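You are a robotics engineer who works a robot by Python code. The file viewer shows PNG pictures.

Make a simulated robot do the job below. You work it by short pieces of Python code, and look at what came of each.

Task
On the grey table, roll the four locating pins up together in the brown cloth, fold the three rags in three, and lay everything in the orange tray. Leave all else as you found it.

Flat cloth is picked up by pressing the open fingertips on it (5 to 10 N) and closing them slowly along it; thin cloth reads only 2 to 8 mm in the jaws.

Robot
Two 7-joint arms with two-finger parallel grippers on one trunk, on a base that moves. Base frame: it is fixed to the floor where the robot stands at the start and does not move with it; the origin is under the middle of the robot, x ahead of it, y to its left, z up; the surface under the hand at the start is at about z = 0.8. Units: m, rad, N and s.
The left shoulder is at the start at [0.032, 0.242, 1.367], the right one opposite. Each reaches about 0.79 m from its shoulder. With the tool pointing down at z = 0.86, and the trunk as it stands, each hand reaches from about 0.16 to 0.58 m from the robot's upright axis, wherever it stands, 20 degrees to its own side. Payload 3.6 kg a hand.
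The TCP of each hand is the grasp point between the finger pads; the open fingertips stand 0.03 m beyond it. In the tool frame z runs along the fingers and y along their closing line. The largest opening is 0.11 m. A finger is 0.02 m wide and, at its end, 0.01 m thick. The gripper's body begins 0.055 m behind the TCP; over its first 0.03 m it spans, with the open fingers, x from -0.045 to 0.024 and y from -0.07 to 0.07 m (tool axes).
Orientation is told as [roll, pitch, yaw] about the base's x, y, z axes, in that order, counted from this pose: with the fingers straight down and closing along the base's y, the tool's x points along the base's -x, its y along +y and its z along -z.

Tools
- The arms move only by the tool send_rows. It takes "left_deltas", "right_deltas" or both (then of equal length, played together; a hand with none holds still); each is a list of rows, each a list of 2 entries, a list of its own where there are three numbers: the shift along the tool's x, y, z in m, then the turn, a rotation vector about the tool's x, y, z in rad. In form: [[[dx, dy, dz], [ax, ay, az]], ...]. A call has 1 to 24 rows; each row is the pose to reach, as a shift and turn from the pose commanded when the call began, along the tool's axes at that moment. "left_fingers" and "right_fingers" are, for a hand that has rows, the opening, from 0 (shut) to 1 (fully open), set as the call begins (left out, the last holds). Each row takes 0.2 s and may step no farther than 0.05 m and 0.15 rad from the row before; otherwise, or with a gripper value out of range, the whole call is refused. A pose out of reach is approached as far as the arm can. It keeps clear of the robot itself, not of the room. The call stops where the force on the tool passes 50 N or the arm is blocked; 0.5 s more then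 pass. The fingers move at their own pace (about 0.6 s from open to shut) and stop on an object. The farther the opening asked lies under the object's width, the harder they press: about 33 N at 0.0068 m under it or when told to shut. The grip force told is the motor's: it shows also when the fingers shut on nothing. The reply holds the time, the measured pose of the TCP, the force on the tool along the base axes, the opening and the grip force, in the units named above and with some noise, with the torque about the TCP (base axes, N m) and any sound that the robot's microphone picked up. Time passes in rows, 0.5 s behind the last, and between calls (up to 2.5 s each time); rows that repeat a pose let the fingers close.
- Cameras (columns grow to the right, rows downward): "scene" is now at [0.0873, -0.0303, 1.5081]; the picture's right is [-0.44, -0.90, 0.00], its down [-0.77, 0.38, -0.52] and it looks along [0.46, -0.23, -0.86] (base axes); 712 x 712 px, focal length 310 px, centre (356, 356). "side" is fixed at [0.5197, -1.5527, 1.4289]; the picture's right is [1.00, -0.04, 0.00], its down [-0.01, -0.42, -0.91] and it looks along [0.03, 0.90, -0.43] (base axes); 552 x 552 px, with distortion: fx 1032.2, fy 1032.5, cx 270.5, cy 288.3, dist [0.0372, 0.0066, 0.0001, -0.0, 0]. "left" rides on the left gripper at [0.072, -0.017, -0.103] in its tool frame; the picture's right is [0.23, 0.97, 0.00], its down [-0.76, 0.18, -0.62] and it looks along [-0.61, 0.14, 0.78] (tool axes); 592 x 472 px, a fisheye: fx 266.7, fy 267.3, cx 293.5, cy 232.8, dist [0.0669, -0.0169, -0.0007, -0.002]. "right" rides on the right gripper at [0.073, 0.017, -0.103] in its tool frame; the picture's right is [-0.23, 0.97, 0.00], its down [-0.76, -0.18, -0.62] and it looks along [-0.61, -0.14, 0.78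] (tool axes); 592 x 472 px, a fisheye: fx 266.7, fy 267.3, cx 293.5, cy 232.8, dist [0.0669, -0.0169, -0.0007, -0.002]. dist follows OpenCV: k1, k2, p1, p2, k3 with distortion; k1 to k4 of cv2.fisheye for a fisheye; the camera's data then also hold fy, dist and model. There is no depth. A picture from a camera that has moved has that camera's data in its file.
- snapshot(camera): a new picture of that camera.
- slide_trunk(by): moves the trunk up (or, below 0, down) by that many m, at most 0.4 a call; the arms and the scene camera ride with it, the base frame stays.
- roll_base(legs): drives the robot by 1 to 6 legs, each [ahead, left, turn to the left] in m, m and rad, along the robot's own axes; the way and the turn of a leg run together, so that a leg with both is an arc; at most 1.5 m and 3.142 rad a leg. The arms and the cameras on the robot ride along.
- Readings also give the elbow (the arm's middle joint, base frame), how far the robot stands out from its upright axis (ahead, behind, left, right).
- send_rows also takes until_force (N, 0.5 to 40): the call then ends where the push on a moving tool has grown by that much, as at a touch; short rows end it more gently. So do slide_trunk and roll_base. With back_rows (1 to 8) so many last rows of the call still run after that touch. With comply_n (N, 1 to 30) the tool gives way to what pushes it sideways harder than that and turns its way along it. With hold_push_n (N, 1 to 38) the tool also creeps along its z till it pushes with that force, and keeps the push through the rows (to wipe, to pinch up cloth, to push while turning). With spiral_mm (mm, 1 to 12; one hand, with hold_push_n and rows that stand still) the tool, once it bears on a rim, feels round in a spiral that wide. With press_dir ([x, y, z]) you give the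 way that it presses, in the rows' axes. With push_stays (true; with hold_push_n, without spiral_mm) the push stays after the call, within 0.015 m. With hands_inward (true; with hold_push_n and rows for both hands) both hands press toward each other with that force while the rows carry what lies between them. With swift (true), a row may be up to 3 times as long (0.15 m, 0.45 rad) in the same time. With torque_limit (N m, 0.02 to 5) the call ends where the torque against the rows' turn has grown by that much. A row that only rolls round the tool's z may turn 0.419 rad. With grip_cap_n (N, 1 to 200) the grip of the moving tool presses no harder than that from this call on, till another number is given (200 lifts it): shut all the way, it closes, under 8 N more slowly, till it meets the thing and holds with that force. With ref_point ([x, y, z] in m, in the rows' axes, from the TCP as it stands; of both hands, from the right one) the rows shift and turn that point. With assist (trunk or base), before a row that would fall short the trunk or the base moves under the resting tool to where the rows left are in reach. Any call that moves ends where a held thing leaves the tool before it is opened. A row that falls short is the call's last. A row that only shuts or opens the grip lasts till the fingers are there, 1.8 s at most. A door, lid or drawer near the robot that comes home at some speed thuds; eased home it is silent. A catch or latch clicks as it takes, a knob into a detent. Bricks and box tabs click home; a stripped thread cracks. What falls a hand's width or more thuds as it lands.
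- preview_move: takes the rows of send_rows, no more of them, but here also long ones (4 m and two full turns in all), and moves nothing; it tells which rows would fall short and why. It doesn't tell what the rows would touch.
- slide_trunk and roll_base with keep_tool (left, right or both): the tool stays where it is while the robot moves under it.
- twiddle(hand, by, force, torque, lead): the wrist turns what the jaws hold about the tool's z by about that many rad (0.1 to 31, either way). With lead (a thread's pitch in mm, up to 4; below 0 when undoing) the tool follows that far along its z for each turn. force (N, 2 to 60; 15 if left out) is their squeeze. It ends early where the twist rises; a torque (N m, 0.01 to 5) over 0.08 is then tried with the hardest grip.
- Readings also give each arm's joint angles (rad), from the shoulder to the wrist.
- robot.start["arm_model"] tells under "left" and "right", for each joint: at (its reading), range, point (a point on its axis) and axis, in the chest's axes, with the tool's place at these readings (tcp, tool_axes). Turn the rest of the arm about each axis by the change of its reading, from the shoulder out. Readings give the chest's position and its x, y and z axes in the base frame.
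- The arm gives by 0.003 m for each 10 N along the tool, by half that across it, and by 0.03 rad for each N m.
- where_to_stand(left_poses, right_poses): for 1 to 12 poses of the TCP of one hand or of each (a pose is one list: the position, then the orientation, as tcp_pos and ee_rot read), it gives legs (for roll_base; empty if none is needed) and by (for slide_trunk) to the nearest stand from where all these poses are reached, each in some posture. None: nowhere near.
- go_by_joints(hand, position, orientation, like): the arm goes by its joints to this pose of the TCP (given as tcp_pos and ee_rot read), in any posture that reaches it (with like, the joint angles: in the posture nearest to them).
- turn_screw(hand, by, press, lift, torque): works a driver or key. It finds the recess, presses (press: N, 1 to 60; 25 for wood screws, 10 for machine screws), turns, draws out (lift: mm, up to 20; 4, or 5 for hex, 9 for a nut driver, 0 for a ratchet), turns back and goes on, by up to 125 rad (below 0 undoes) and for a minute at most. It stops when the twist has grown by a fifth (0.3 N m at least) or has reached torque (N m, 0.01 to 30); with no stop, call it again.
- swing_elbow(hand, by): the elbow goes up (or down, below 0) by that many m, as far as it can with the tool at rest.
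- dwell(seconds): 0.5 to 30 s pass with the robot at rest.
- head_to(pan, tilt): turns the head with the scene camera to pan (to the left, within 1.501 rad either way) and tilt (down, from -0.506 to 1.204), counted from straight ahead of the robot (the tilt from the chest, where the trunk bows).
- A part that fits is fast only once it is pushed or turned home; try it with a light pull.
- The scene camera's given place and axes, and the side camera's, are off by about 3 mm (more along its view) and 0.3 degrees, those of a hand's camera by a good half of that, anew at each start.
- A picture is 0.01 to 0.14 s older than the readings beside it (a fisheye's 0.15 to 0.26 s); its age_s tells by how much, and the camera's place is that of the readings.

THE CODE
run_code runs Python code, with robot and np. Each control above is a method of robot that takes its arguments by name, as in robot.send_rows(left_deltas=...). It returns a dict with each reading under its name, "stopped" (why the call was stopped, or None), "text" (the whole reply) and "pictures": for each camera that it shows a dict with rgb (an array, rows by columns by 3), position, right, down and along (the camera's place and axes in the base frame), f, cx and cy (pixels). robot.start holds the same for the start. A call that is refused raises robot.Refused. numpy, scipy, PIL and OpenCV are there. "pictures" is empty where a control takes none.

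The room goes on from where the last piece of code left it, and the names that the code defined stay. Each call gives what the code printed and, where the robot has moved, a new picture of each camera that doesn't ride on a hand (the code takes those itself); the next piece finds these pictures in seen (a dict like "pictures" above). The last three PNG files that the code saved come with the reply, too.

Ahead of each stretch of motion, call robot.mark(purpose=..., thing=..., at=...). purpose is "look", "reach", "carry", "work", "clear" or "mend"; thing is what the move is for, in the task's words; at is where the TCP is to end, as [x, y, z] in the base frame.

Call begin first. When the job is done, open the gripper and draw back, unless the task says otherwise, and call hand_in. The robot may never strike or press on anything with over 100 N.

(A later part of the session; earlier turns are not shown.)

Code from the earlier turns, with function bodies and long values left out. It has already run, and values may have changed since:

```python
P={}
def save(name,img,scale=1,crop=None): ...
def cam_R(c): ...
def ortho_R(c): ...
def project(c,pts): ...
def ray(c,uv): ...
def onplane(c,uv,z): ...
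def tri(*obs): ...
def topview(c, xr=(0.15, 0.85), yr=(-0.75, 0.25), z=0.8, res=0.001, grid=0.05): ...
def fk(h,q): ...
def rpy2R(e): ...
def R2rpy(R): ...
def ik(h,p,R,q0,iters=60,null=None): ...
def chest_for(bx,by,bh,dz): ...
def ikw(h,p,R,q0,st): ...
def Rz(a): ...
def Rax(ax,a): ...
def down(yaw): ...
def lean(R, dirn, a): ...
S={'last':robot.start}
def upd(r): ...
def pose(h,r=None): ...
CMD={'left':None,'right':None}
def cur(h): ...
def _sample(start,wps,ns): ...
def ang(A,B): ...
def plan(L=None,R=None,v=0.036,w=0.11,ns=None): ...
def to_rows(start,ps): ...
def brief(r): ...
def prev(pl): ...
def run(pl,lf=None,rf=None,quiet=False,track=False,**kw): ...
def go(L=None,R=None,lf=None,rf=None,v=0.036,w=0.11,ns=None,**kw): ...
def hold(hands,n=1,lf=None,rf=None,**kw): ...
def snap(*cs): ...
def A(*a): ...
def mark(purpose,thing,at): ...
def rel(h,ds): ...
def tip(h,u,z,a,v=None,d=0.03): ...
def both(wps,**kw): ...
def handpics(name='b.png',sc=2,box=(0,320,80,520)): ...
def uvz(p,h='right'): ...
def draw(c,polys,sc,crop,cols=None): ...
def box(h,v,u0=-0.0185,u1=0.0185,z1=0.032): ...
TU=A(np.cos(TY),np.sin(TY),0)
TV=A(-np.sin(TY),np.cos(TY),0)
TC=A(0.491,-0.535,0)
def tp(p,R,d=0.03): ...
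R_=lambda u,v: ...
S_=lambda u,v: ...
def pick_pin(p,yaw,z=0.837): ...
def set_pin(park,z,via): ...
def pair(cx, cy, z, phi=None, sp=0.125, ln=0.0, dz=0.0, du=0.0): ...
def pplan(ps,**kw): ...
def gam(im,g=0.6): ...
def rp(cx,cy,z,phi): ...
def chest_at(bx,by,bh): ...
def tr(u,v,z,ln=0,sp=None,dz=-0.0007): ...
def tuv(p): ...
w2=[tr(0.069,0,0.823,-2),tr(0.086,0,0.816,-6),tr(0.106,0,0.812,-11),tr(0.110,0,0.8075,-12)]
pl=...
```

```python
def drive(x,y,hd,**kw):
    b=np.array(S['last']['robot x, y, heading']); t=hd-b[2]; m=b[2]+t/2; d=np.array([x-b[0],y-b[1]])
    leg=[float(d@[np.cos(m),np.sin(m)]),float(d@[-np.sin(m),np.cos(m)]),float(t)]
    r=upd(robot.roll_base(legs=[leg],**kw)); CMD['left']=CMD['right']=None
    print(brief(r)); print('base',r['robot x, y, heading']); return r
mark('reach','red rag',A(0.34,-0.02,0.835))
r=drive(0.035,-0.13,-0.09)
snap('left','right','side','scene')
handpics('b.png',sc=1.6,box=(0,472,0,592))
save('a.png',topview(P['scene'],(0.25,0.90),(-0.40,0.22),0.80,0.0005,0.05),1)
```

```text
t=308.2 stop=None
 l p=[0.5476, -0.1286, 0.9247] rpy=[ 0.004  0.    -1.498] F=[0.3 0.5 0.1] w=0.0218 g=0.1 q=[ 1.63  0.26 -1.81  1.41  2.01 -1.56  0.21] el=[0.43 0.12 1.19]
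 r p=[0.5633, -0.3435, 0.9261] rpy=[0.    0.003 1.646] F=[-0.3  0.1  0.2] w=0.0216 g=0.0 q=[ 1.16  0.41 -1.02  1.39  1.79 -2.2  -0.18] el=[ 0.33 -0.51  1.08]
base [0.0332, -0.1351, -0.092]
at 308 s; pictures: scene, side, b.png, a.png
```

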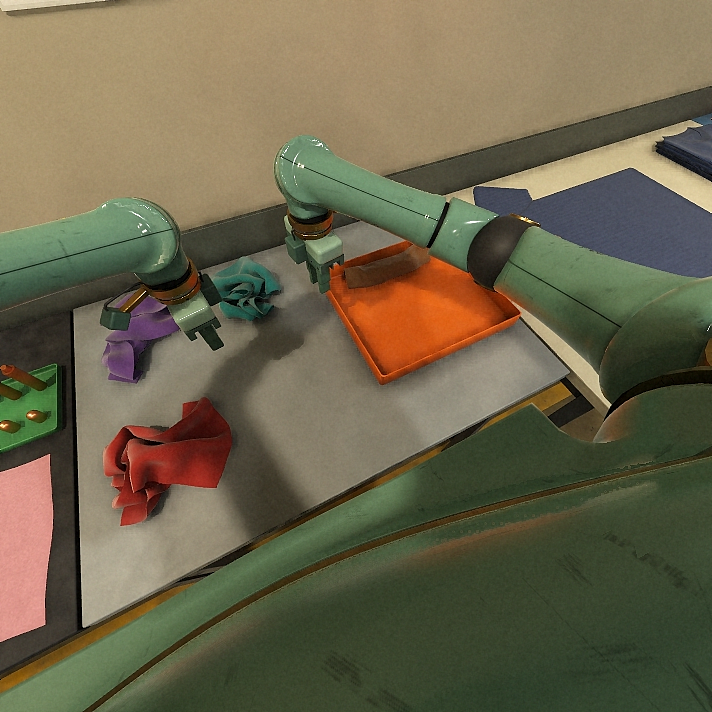

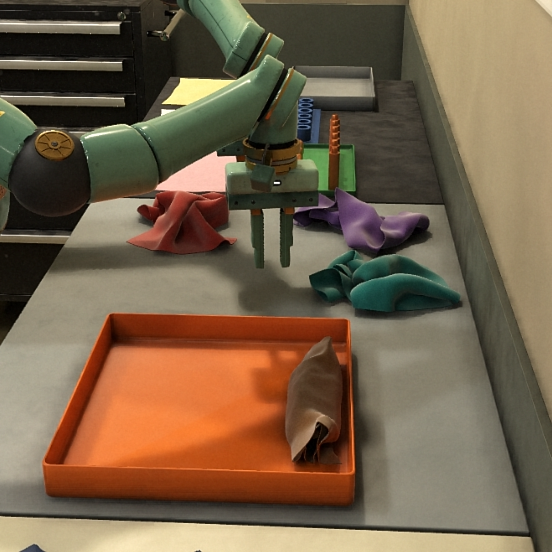

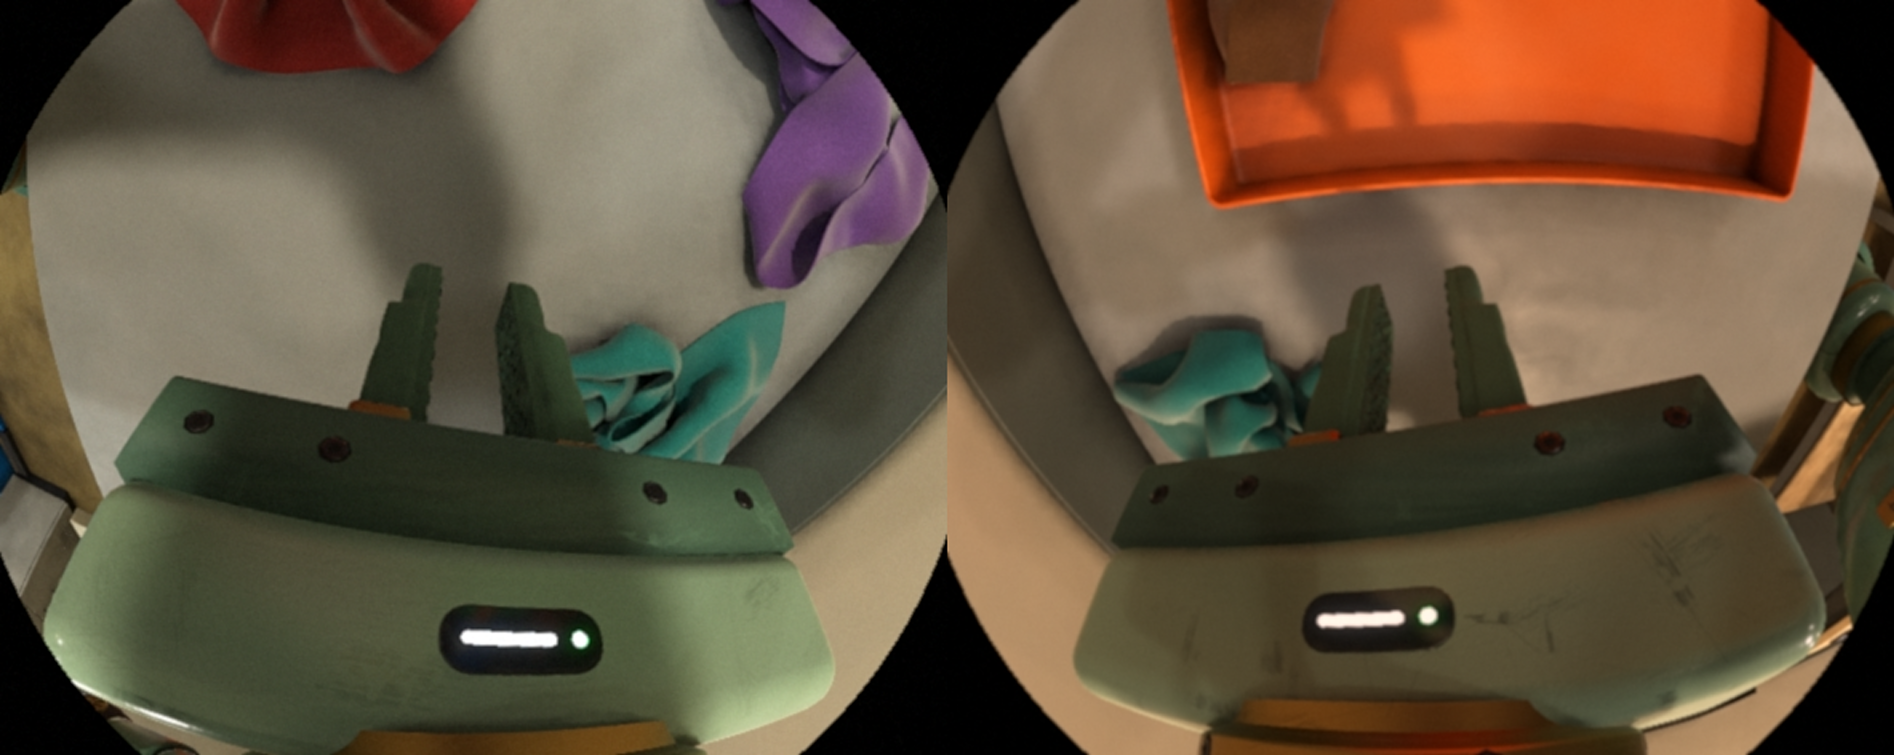

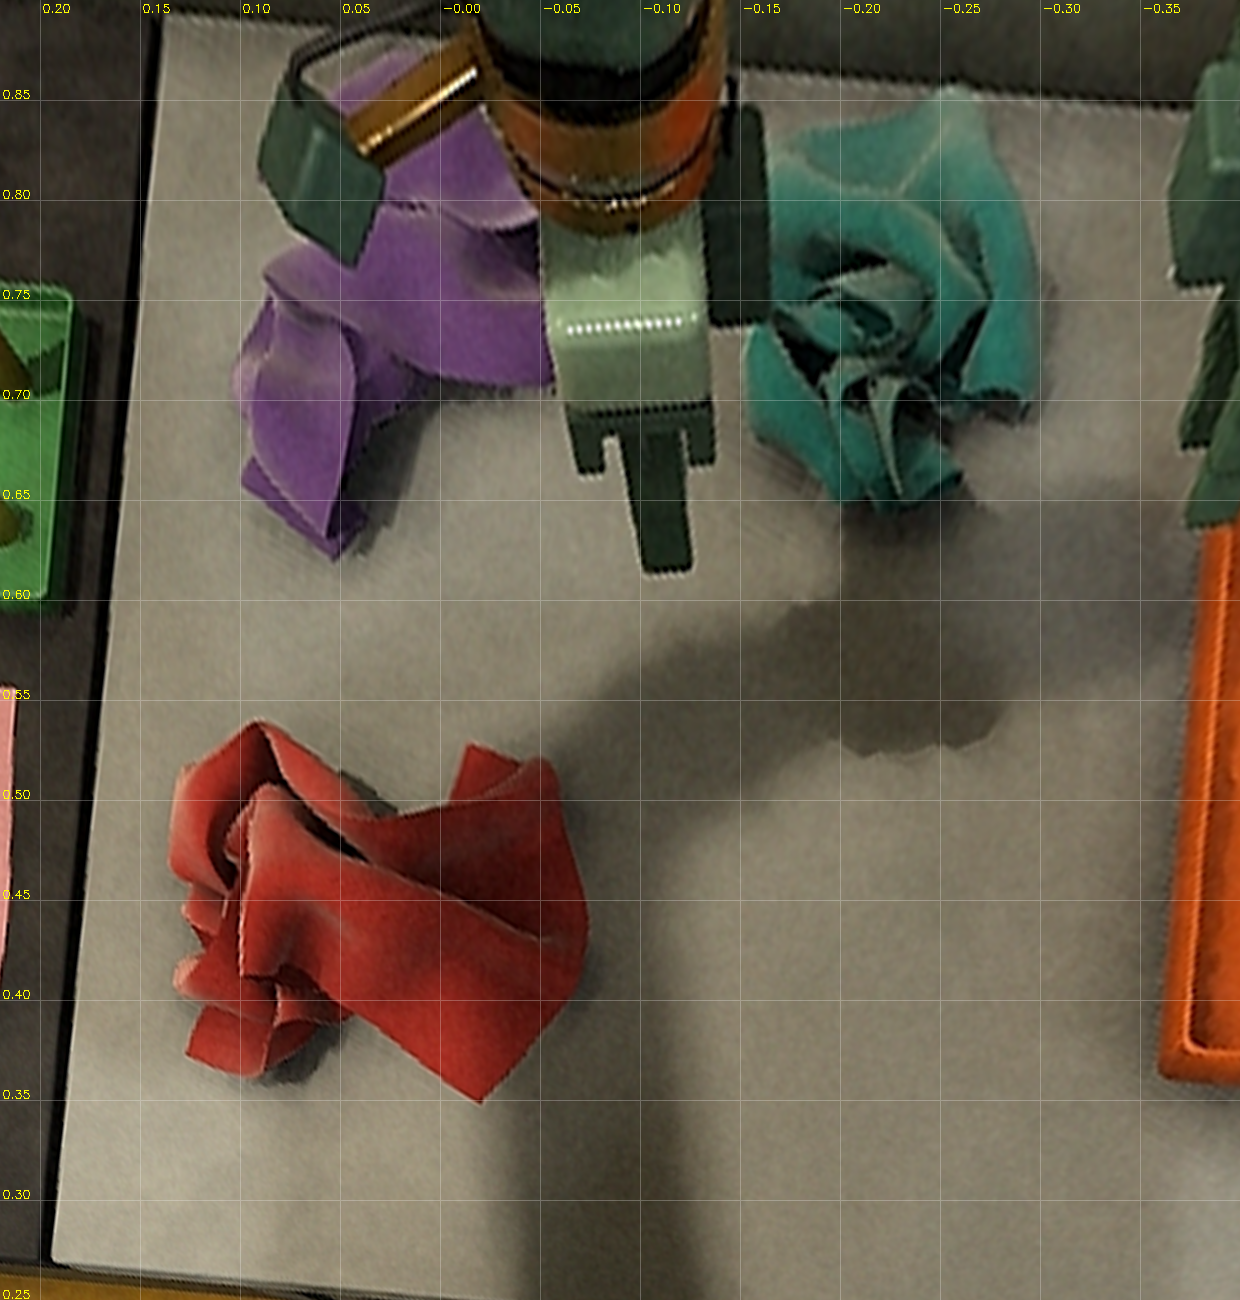

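```python
rad=np.radians
def dn(deg): return down(rad(deg))
L=[(A(0.53,-0.075,0.915),dn(-76)),(A(0.503,-0.022,0.885),dn(-66))]
R=[(A(0.43,-0.235,0.925),dn(5)),(A(0.335,-0.075,0.905),dn(-80))]
pl=plan(L,R,w=0.14); print(len(pl['left']))
rr=prev(pl); print(rr['text'][:800])
```

```text
26
preview n=26: right hand would fall short: row 22, 23, 24 (row 22: joint 2, 7 at its end (1 is at the shoulder); short by 0.012 m and 0.087 rad; another posture of the arm reaches the last pose; with assist the robot looks for a place from which the rows are in reach)
right hand would fall short: row 22, 23, 24 (row 22: joint 2, 7 at its end (1 is at the shoulder); short by 0.012 m and 0.087 rad; another posture of the arm reaches the last pose; with assist the robot looks for a place from which the rows are in reach)
at 308 s; pictures: scene, side
```

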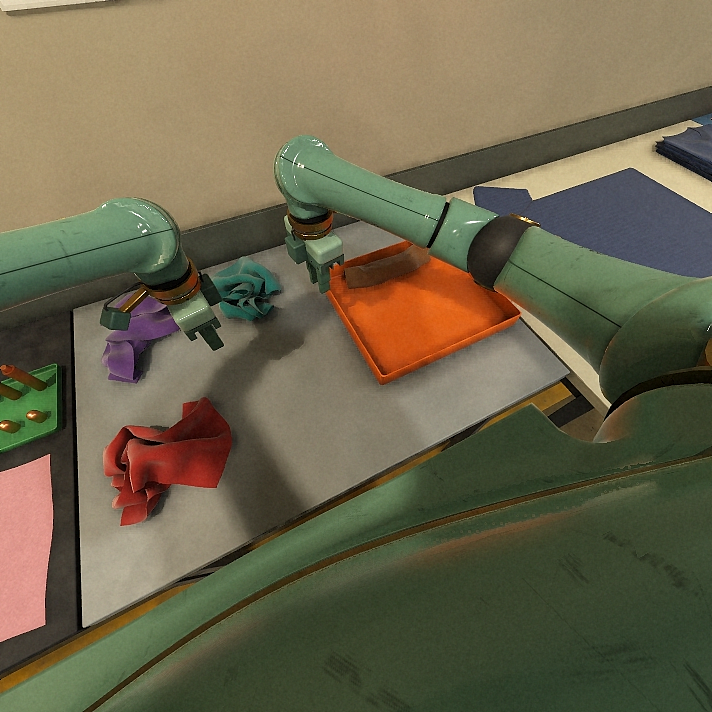

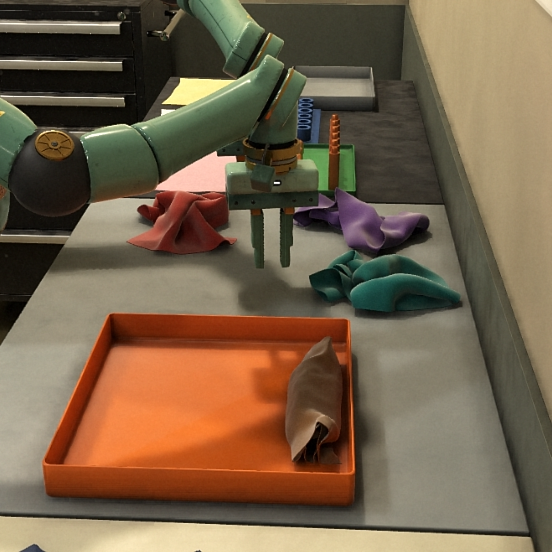

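```python
L=[(A(0.53,-0.075,0.915),dn(-76)),(A(0.503,-0.022,0.885),dn(-66))]
R=[(A(0.43,-0.235,0.925),dn(95)),(A(0.335,-0.085,0.895),dn(96))]
pl=plan(L,R,v=0.04); print(len(pl['left']))
rr=prev(pl)
if 'every row' in rr['text']:
    mark('reach','red rag (two corners)',A(0.50,-0.022,0.832))
    r=run(pl,lf=0.032,rf=0.032)
    snap('left','right','side')
    handpics('b.png',sc=1.6,box=(0,400,0,592))
    save('a.png',gam(topview(P['left'],(0.43,0.56),(-0.09,0.04),0.803,0.00015,0.01),0.7),1)
    save('c.png',P['side']['rgb'],6,crop=(110,170,270,280))
```

```text
10
preview n=10: every row is in reach
t=310.8 stop=None
 l p=[0.5028, -0.0224, 0.8852] rpy=[ 0.     0.    -1.152] F=[0.5 0.3 0.2] w=0.0318 g=0.0 q=[ 1.6   0.6  -1.91  1.77  1.83 -1.43  0.56] el=[0.4  0.23 1.18]
 r p=[0.3349, -0.0853, 0.8954] rpy=[0.003 0.002 1.672] F=[-0.4  0.   0.3] w=0.0316 g=0.1 q=[ 1.09 -0.02 -1.5   1.82  1.8  -2.22  0.78] el=[ 0.34 -0.37  1.04]
  left joints allow a turn about the tool's z of: [3.665, -2.618] | right joints allow a turn about the tool's z of: [2.269, -4.014] (wall 3s)
at 311 s; pictures: scene, side, b.png, a.png, c.png
```

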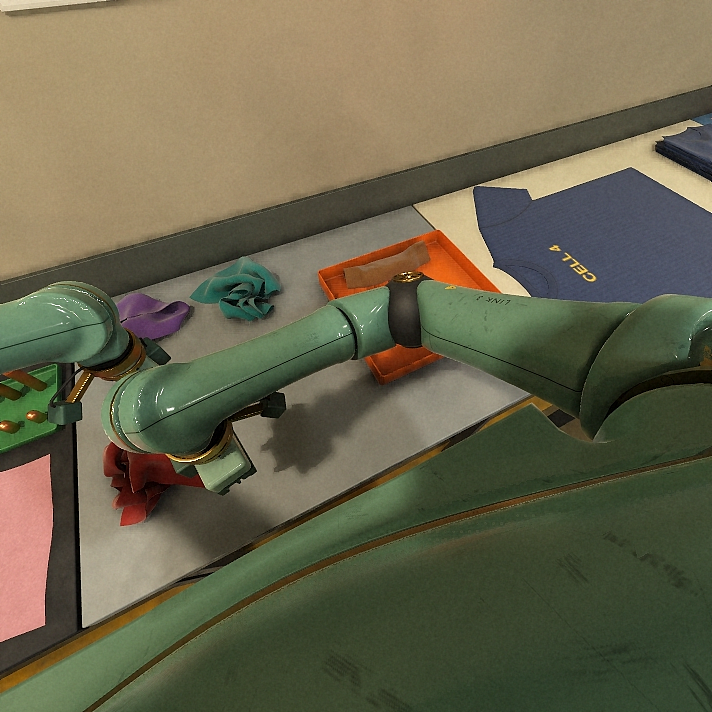

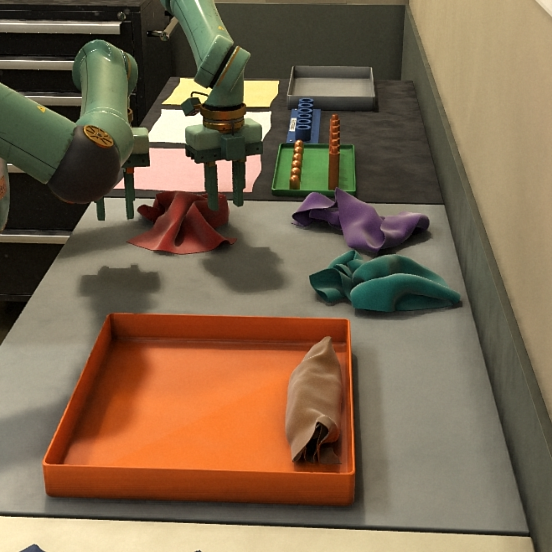

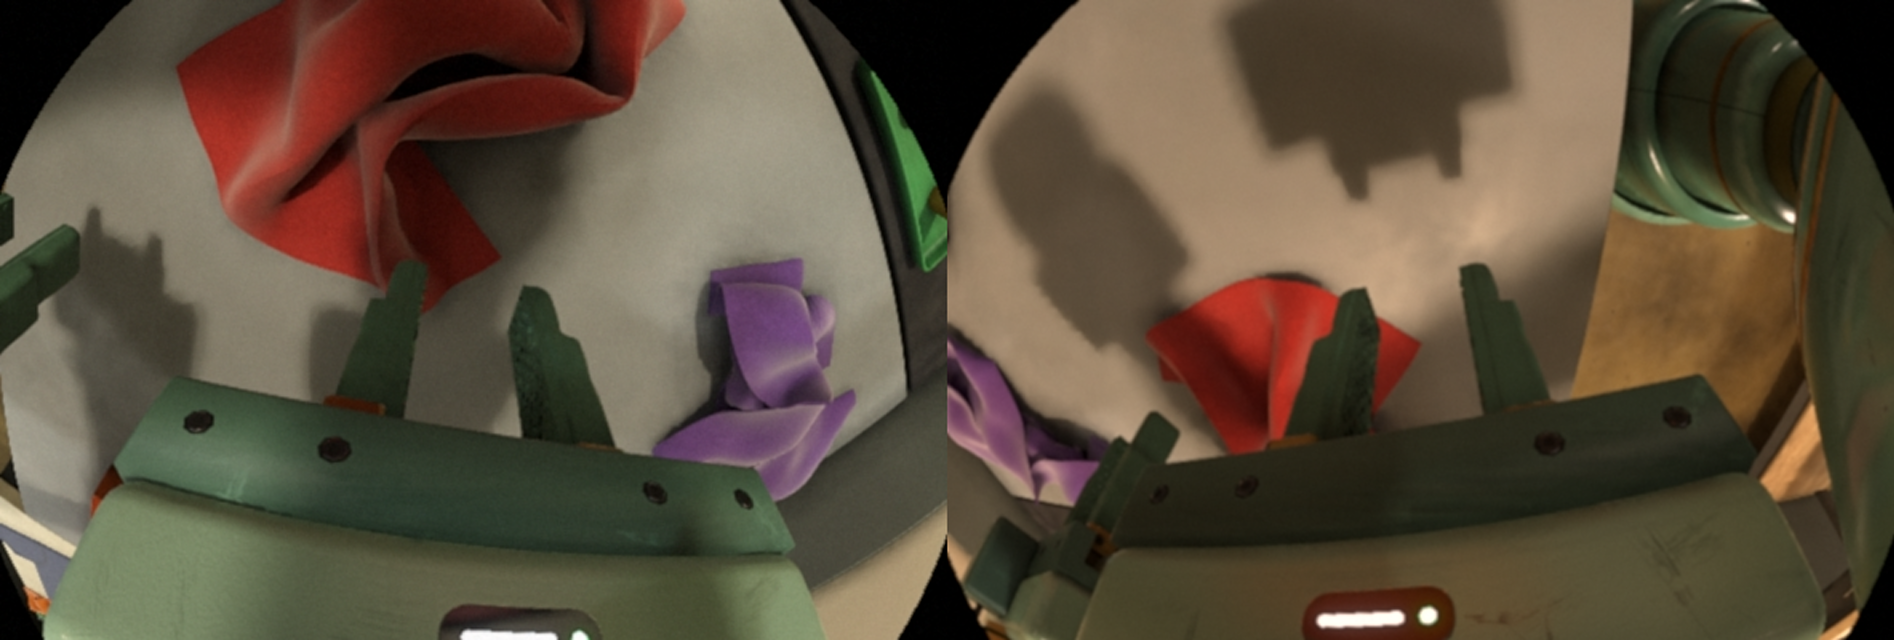

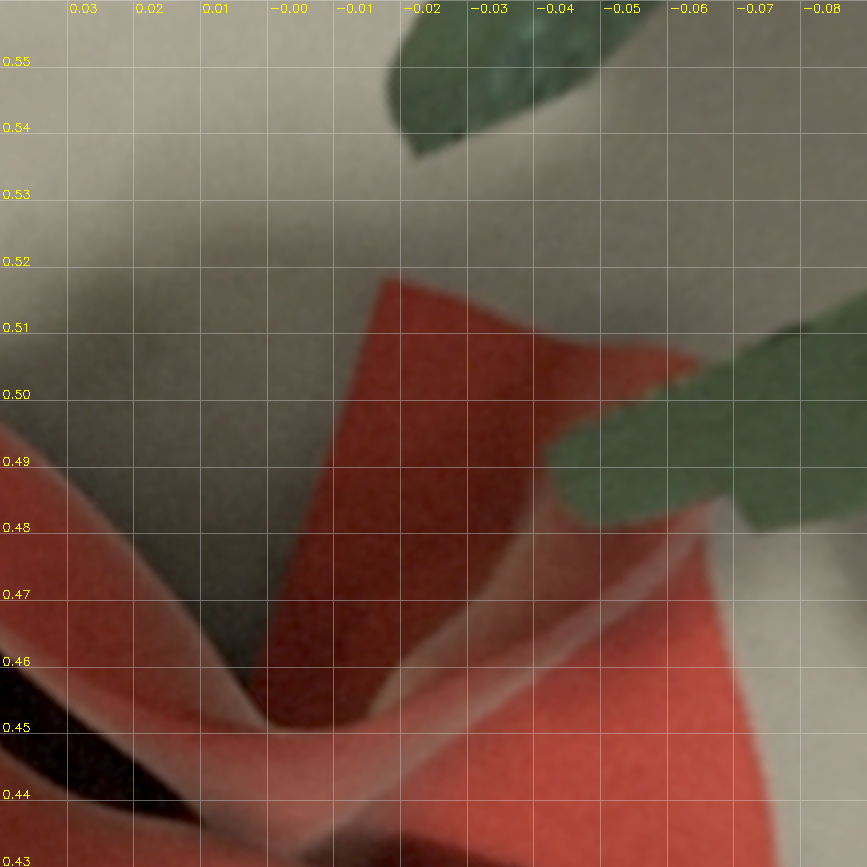

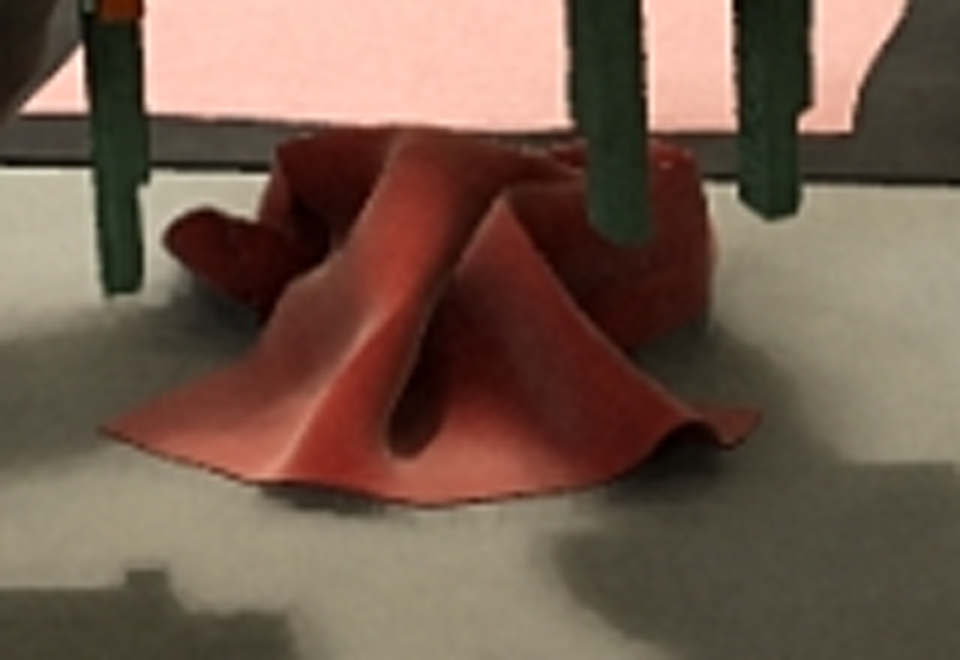

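```python
print('A',onplane(P['right'],((1420-947)/1.6,344/1.6),0.802),onplane(P['left'],(178/1.6,70/1.6),0.802))
def pinch(hands,slide=None,n=8,push=6):
    # press, then close slowly; slide: {hand: vector} run while closing
    r=hold(hands,5,hold_push_n=push,quiet=True)
    print('pressed',[(h,np.round(pose(h)[0][2],4),r[h+'_ft_force']) for h in hands])
    pl={}
    for h in hands:
        s=np.array(slide[h]) if slide and h in slide else np.zeros(3)
        if np.linalg.norm(s)<0.003: s=cur(h)[1][:,1]*0.003
        pl[h]=rel(h,[s*((i+1)/6.5 if i<6 else 0.92+0.04*(i-5)) for i in range(n)])
    return run(pl,lf=0 if 'left' in hands else None,rf=0 if 'right' in hands else None,hold_push_n=push,grip_cap_n=7.5)
go(L=[(A(0.498,-0.0195,0.856),dn(-83)),(A(0.4955,-0.019,0.8345),dn(-85))],v=[0.015,0.011],quiet=True)
mark('work','red rag (pinch the far corner)',A(0.4955,-0.019,0.831))
r=pinch(('left',),{'left':A(-0.003,0,0)})
snap('left','right','side')
save('b.png',P['left']['rgb'],4,crop=(170,60,420,280))
save('c.png',P['side']['rgb'],6,crop=(110,170,270,280))
```

```text
A [ 0.341 -0.023  0.802] [ 0.345 -0.024  0.802]
pressed [('left', np.float64(0.8301), [0.6, 0.3, 6.1])]
t=317.2 stop=None
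 l p=[0.4934, -0.0198, 0.8301] rpy=[ 0.    -0.002 -1.48 ] F=[1.6 0.2 5.8] w=0.0000 g=15.4 q=[ 1.46  0.58 -1.9   1.71  1.68 -1.36  0.21] el=[0.4  0.22 1.14]
 r p=[0.3349, -0.0855, 0.8955] rpy=[0.003 0.002 1.672] F=[-0.4  0.   0.3] w=0.0316 g=0.0 q=[ 1.09 -0.02 -1.5   1.82  1.8  -2.22  0.78] el=[ 0.34 -0.37  1.04]
  left joints allow a turn about the tool's z of: [3.142, -2.793] (wall 16s)
at 317 s; pictures: scene, side, b.png, c.png
```

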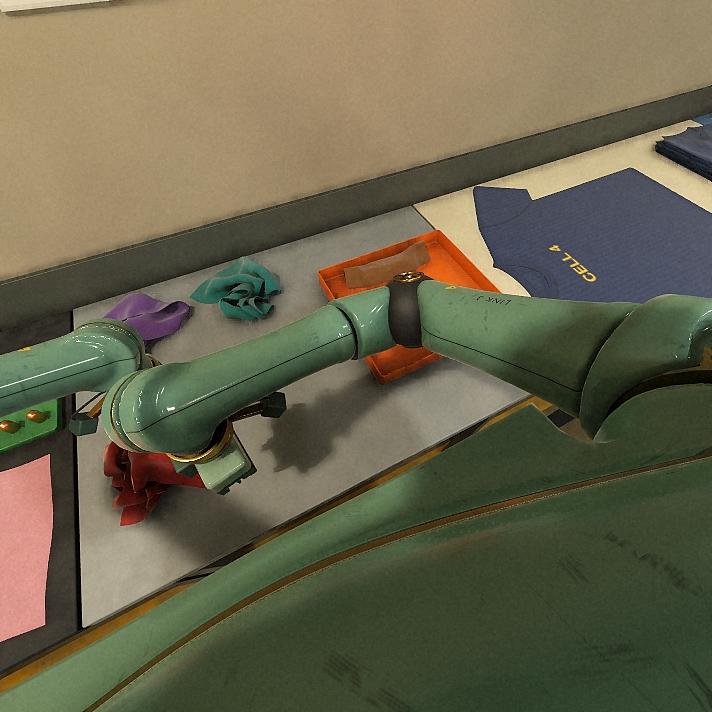

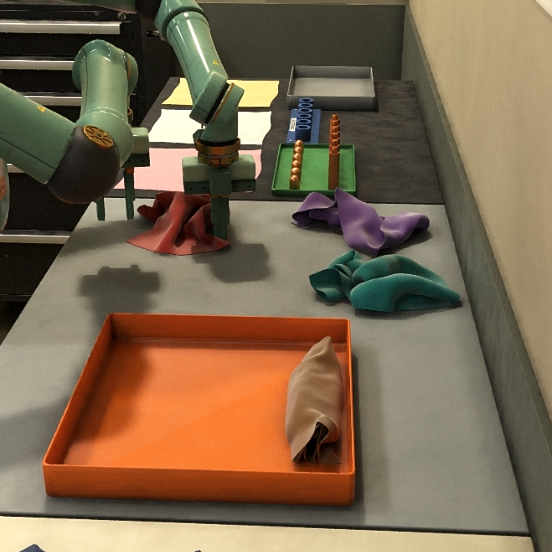

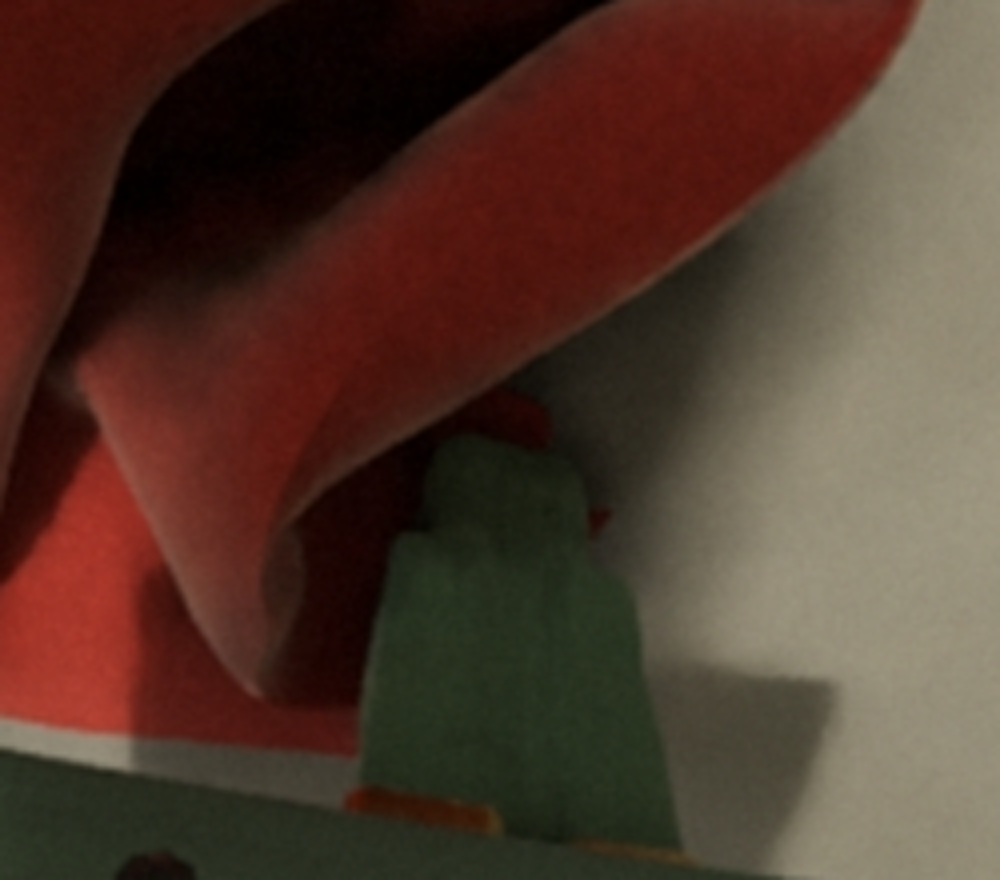

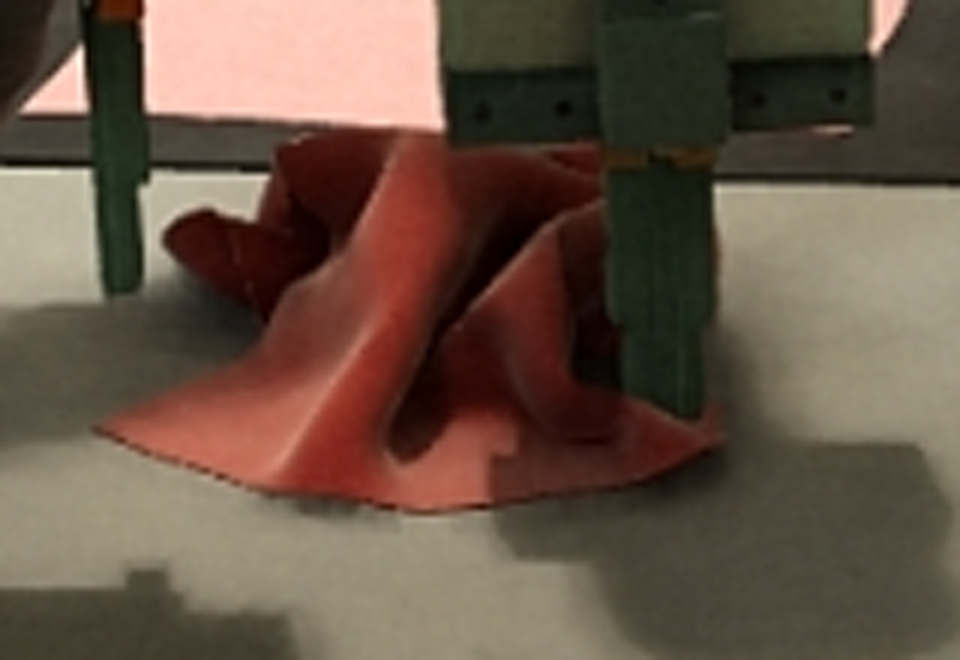

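```python
mark('mend','red rag (far corner, missed pinch)',A(0.488,-0.02,0.852))
go(L=[(A(0.4934,-0.0198,0.838),dn(-85))],v=0.01,quiet=True,grip_cap_n=200)
r=go(L=[(A(0.494,-0.020,0.855),dn(-80))],lf=0.045,v=0.007)
snap('left','side')
save('a.png',gam(topview(P['left'],(0.42,0.55),(-0.09,0.04),0.802,0.00015,0.01),0.6),1)
save('b.png',gam(P['left']['rgb'],0.7),4,crop=(170,60,420,280))
save('c.png',P['side']['rgb'],6,crop=(110,170,270,280))
```

```text
t=318.7 stop=None
 l p=[0.4943, -0.021, 0.8557] rpy=[ 0.     0.002 -1.393] F=[ 0.4  0.4 -0.2] w=0.0455 g=0.0 q=[ 1.52  0.6  -1.9   1.75  1.74 -1.41  0.32] el=[0.4  0.23 1.16]
 r p=[0.335, -0.0855, 0.8955] rpy=[0.003 0.002 1.672] F=[-0.4  0.   0.2] w=0.0316 g=0.1 q=[ 1.09 -0.02 -1.5   1.82  1.8  -2.22  0.78] el=[ 0.34 -0.37  1.04]
  left joints allow a turn about the tool's z of: [3.316, -2.793] (wall 4s)
at 319 s; pictures: scene, side, a.png, b.png, c.png
```

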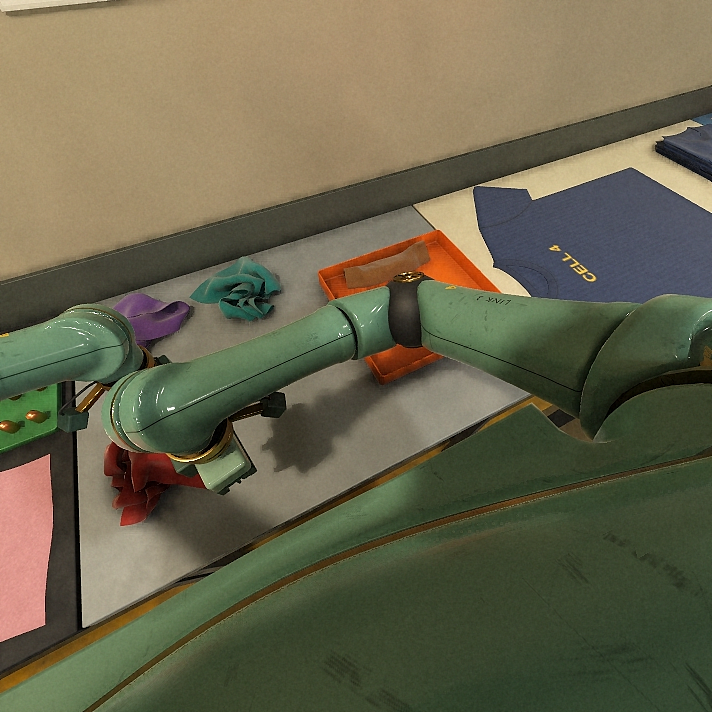

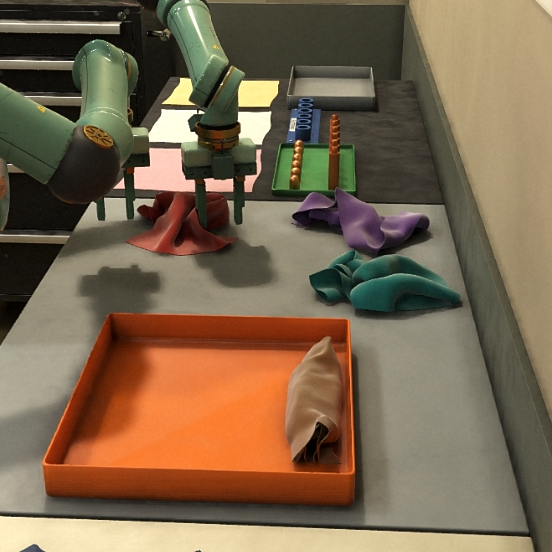

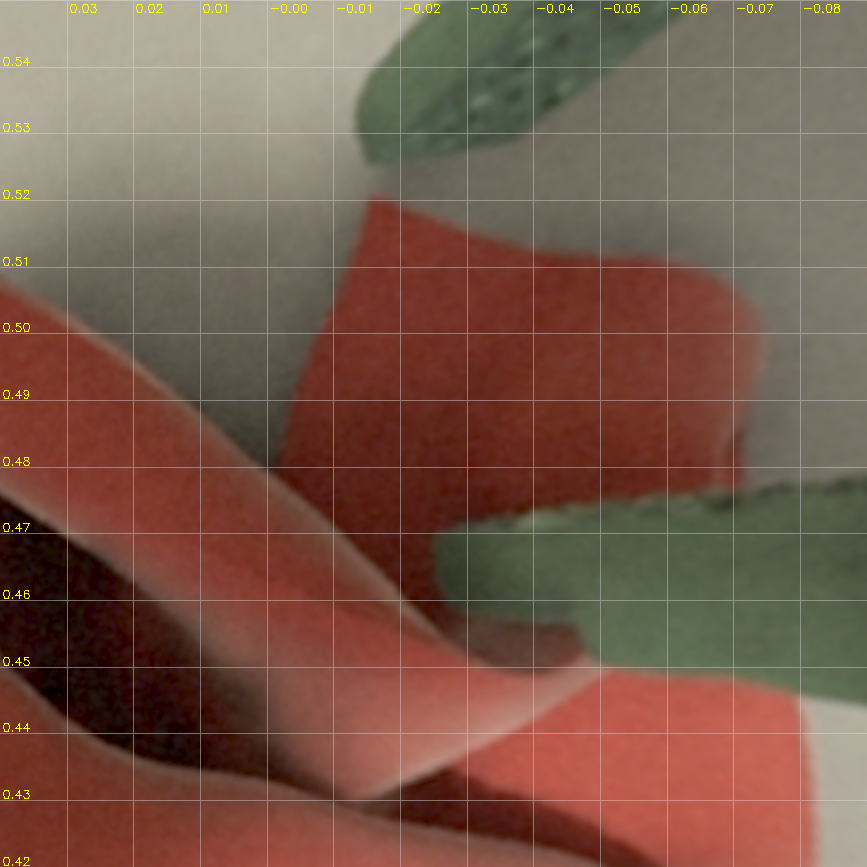

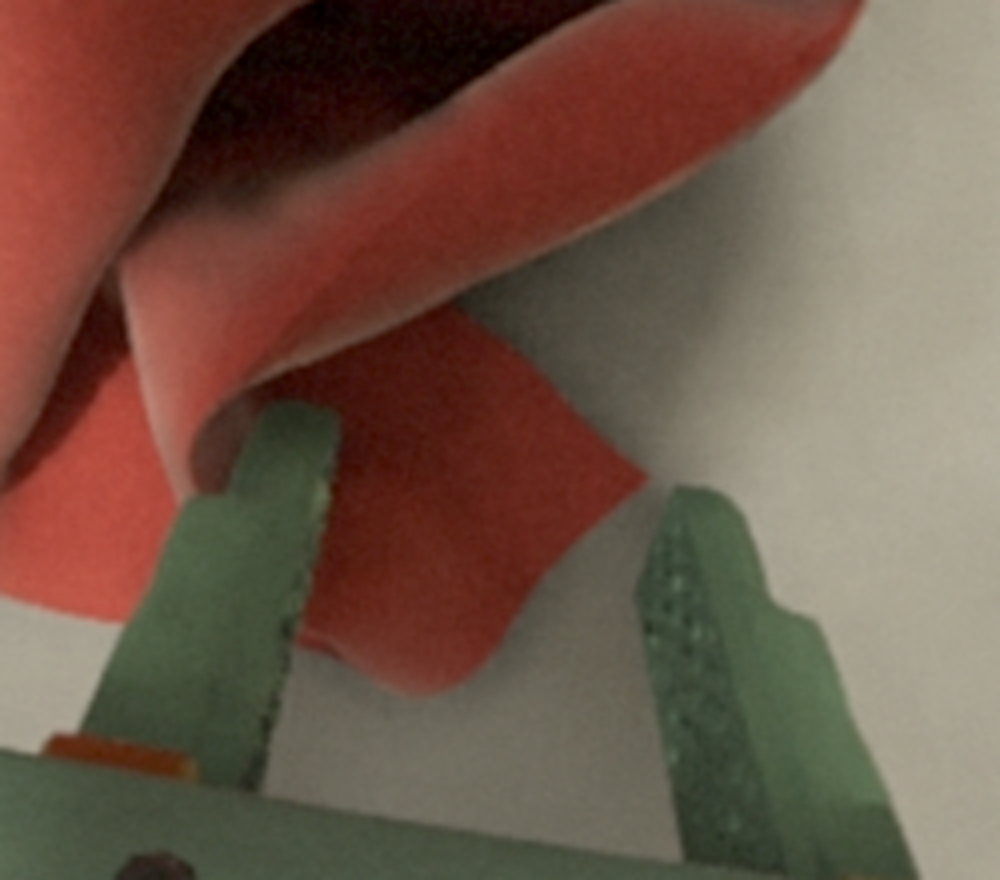

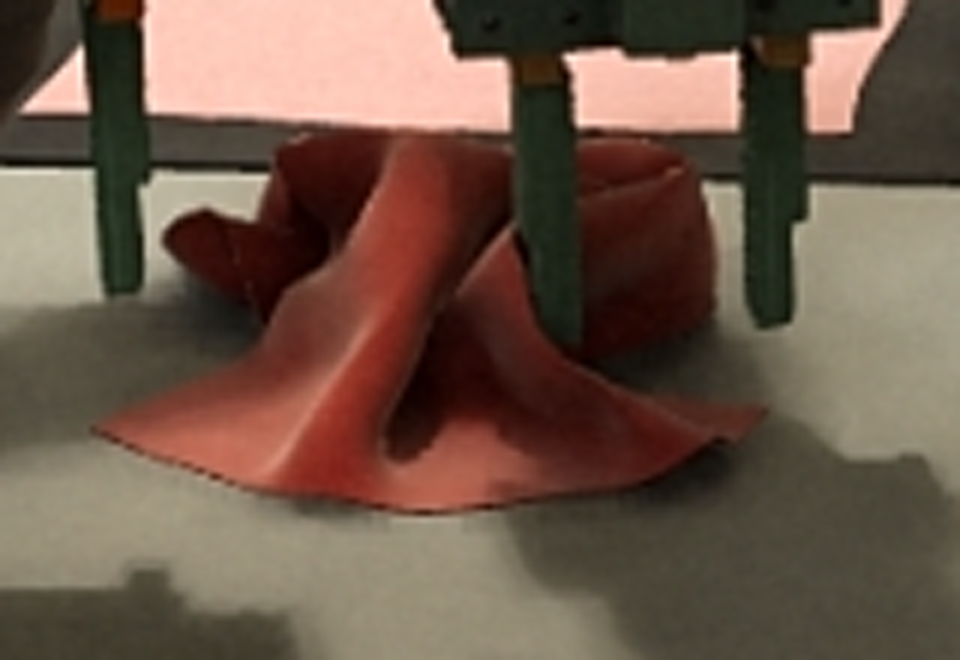

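```python
go(L=[(A(0.491,-0.0262,0.8335),dn(-70))],v=0.008,quiet=True)
mark('work','red rag (pinch the far corner)',A(0.491,-0.026,0.831))
def pinch(hands,slide=None,n=8,push=6,npress=4):
    r=hold(hands,npress,hold_push_n=push,quiet=True)
    print('pressed',[(h,float(np.round(pose(h)[0][2],4)),r[h+'_ft_force'],r[h+'_moment']) for h in hands])
    pl={}
    for h in hands:
        s=np.array(slide[h]) if slide and h in slide else np.zeros(3)
        if np.linalg.norm(s)<0.003: s=cur(h)[1][:,1]*0.003
        pl[h]=rel(h,[s*(i+1)/n for i in range(n)])
    return run(pl,lf=0 if 'left' in hands else None,rf=0 if 'right' in hands else None,hold_push_n=push,grip_cap_n=7.5)
r=pinch(('left',),{'left':A(0.0065,0.0024,0)},n=9,push=8)
snap('left','right','side')
save('b.png',gam(P['left']['rgb'],0.7),4,crop=(170,60,420,280))
save('c.png',P['side']['rgb'],6,crop=(110,170,270,280))
```

```text
pressed [('left', 0.8307, [0.1, 0.7, 6.8], [-0.17, 0.23, -0.01])]
t=327.9 stop=None
 l p=[0.4969, -0.0255, 0.8304] rpy=[-0.003  0.005 -1.223] F=[-1.4 -0.1  8.7] w=0.0007 g=1.0 q=[ 1.47  0.56 -1.9   1.68  1.7  -1.37  0.46] el=[0.4  0.22 1.14]
 r p=[0.3344, -0.0856, 0.8954] rpy=[0.003 0.002 1.672] F=[-0.3  0.   0.1] w=0.0316 g=0.0 q=[ 1.09 -0.02 -1.5   1.82  1.79 -2.22  0.78] el=[ 0.34 -0.37  1.04]
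  left joints allow a turn about the tool's z of: [3.491, -2.618] (wall 37s)
at 328 s; pictures: scene, side, b.png, c.png
```

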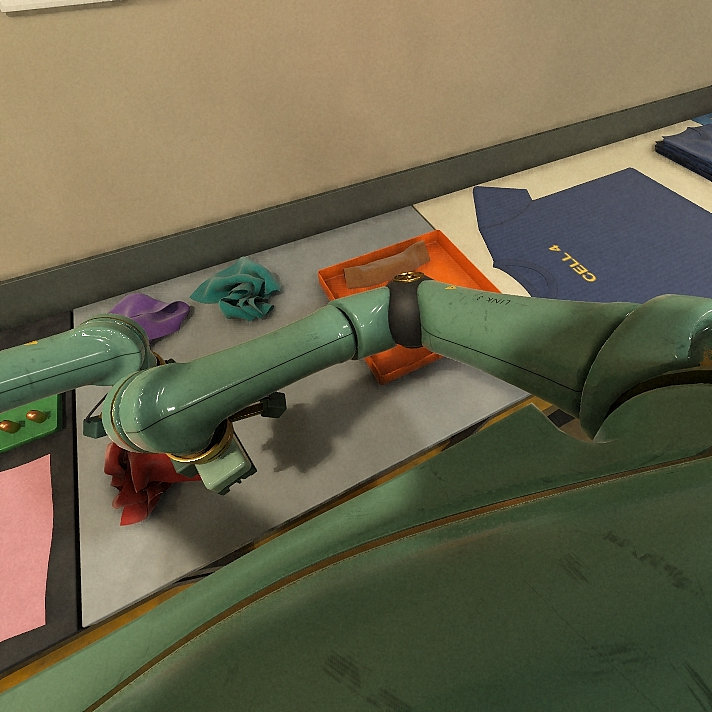

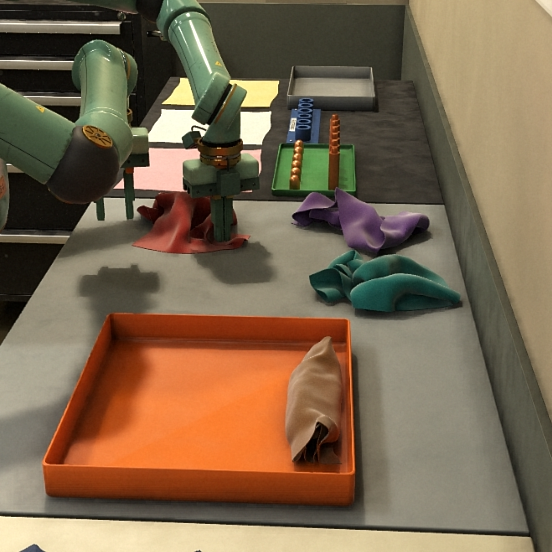

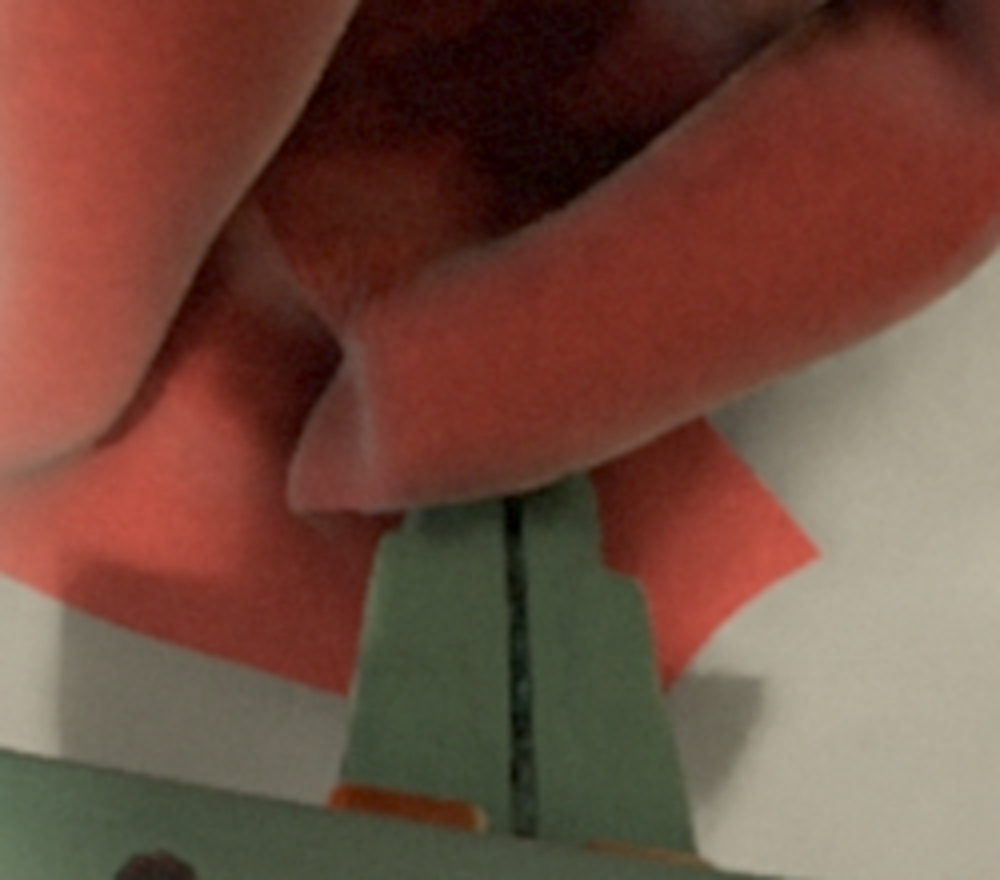

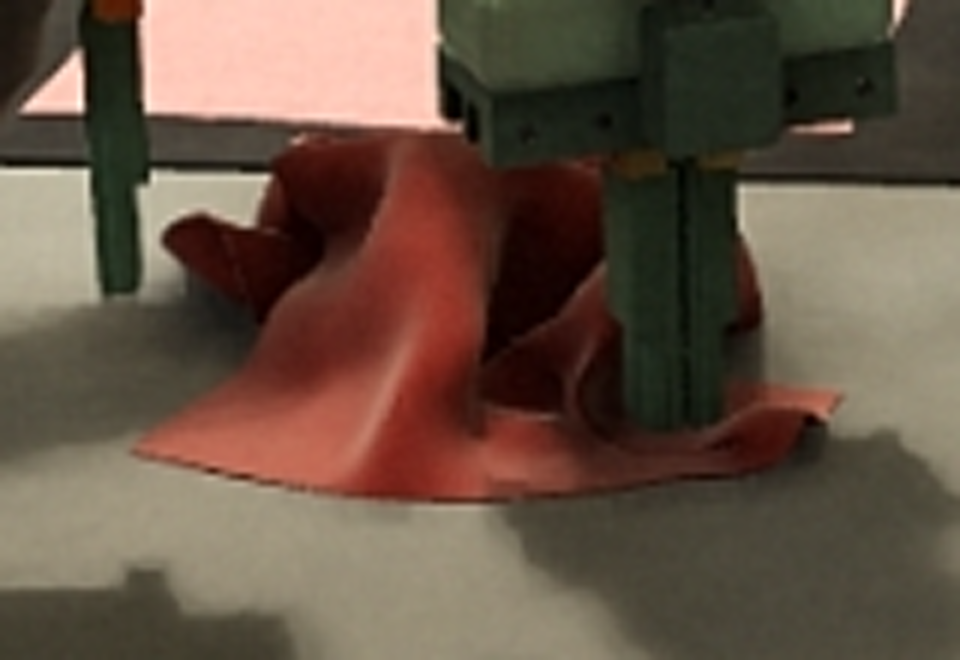

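```python
print(r['left_moment'],r['left_ft_force'])
print('B',onplane(P['left'],(170+820/4,60+553/4),0.802))
mark('mend','red rag (far corner, missed pinch)',A(0.513,-0.022,0.85))
go(L=[(A(0.497,-0.0255,0.839),dn(-70))],v=0.01,quiet=True,grip_cap_n=200)
r=go(L=[(A(0.513,-0.022,0.850),dn(-70))],lf=0.045,v=0.007)
print(r['left_moment'],r['left_ft_force'])
snap('left','side')
save('a.png',gam(topview(P['left'],(0.44,0.57),(-0.09,0.04),0.802,0.00015,0.01),0.6),1)
save('b.png',gam(P['left']['rgb'],0.7),4,crop=(170,60,420,280))
save('c.png',P['side']['rgb'],6,crop=(110,170,270,280))
```

```text
[-0.16, 0.18, -0.02] [-1.4, -0.1, 8.7]
B [ 0.541 -0.003  0.802]
t=329.5 stop=None
 l p=[0.5133, -0.0223, 0.8499] rpy=[ 0.    -0.002 -1.222] F=[0.4 0.5 0.1] w=0.0450 g=0.1 q=[ 1.5   0.57 -1.88  1.66  1.76 -1.4   0.42] el=[0.4  0.22 1.16]
 r p=[0.3349, -0.0854, 0.8952] rpy=[0.003 0.002 1.672] F=[-0.2  0.   0.2] w=0.0316 g=0.1 q=[ 1.09 -0.02 -1.5   1.82  1.79 -2.22  0.78] el=[ 0.34 -0.37  1.04]
  left joints allow a turn about the tool's z of: [3.491, -2.618] (wall 4s)
[-0.07, 0.05, 0.01] [0.4, 0.5, 0.1]
at 330 s; pictures: scene, side, a.png, b.png, c.png
```

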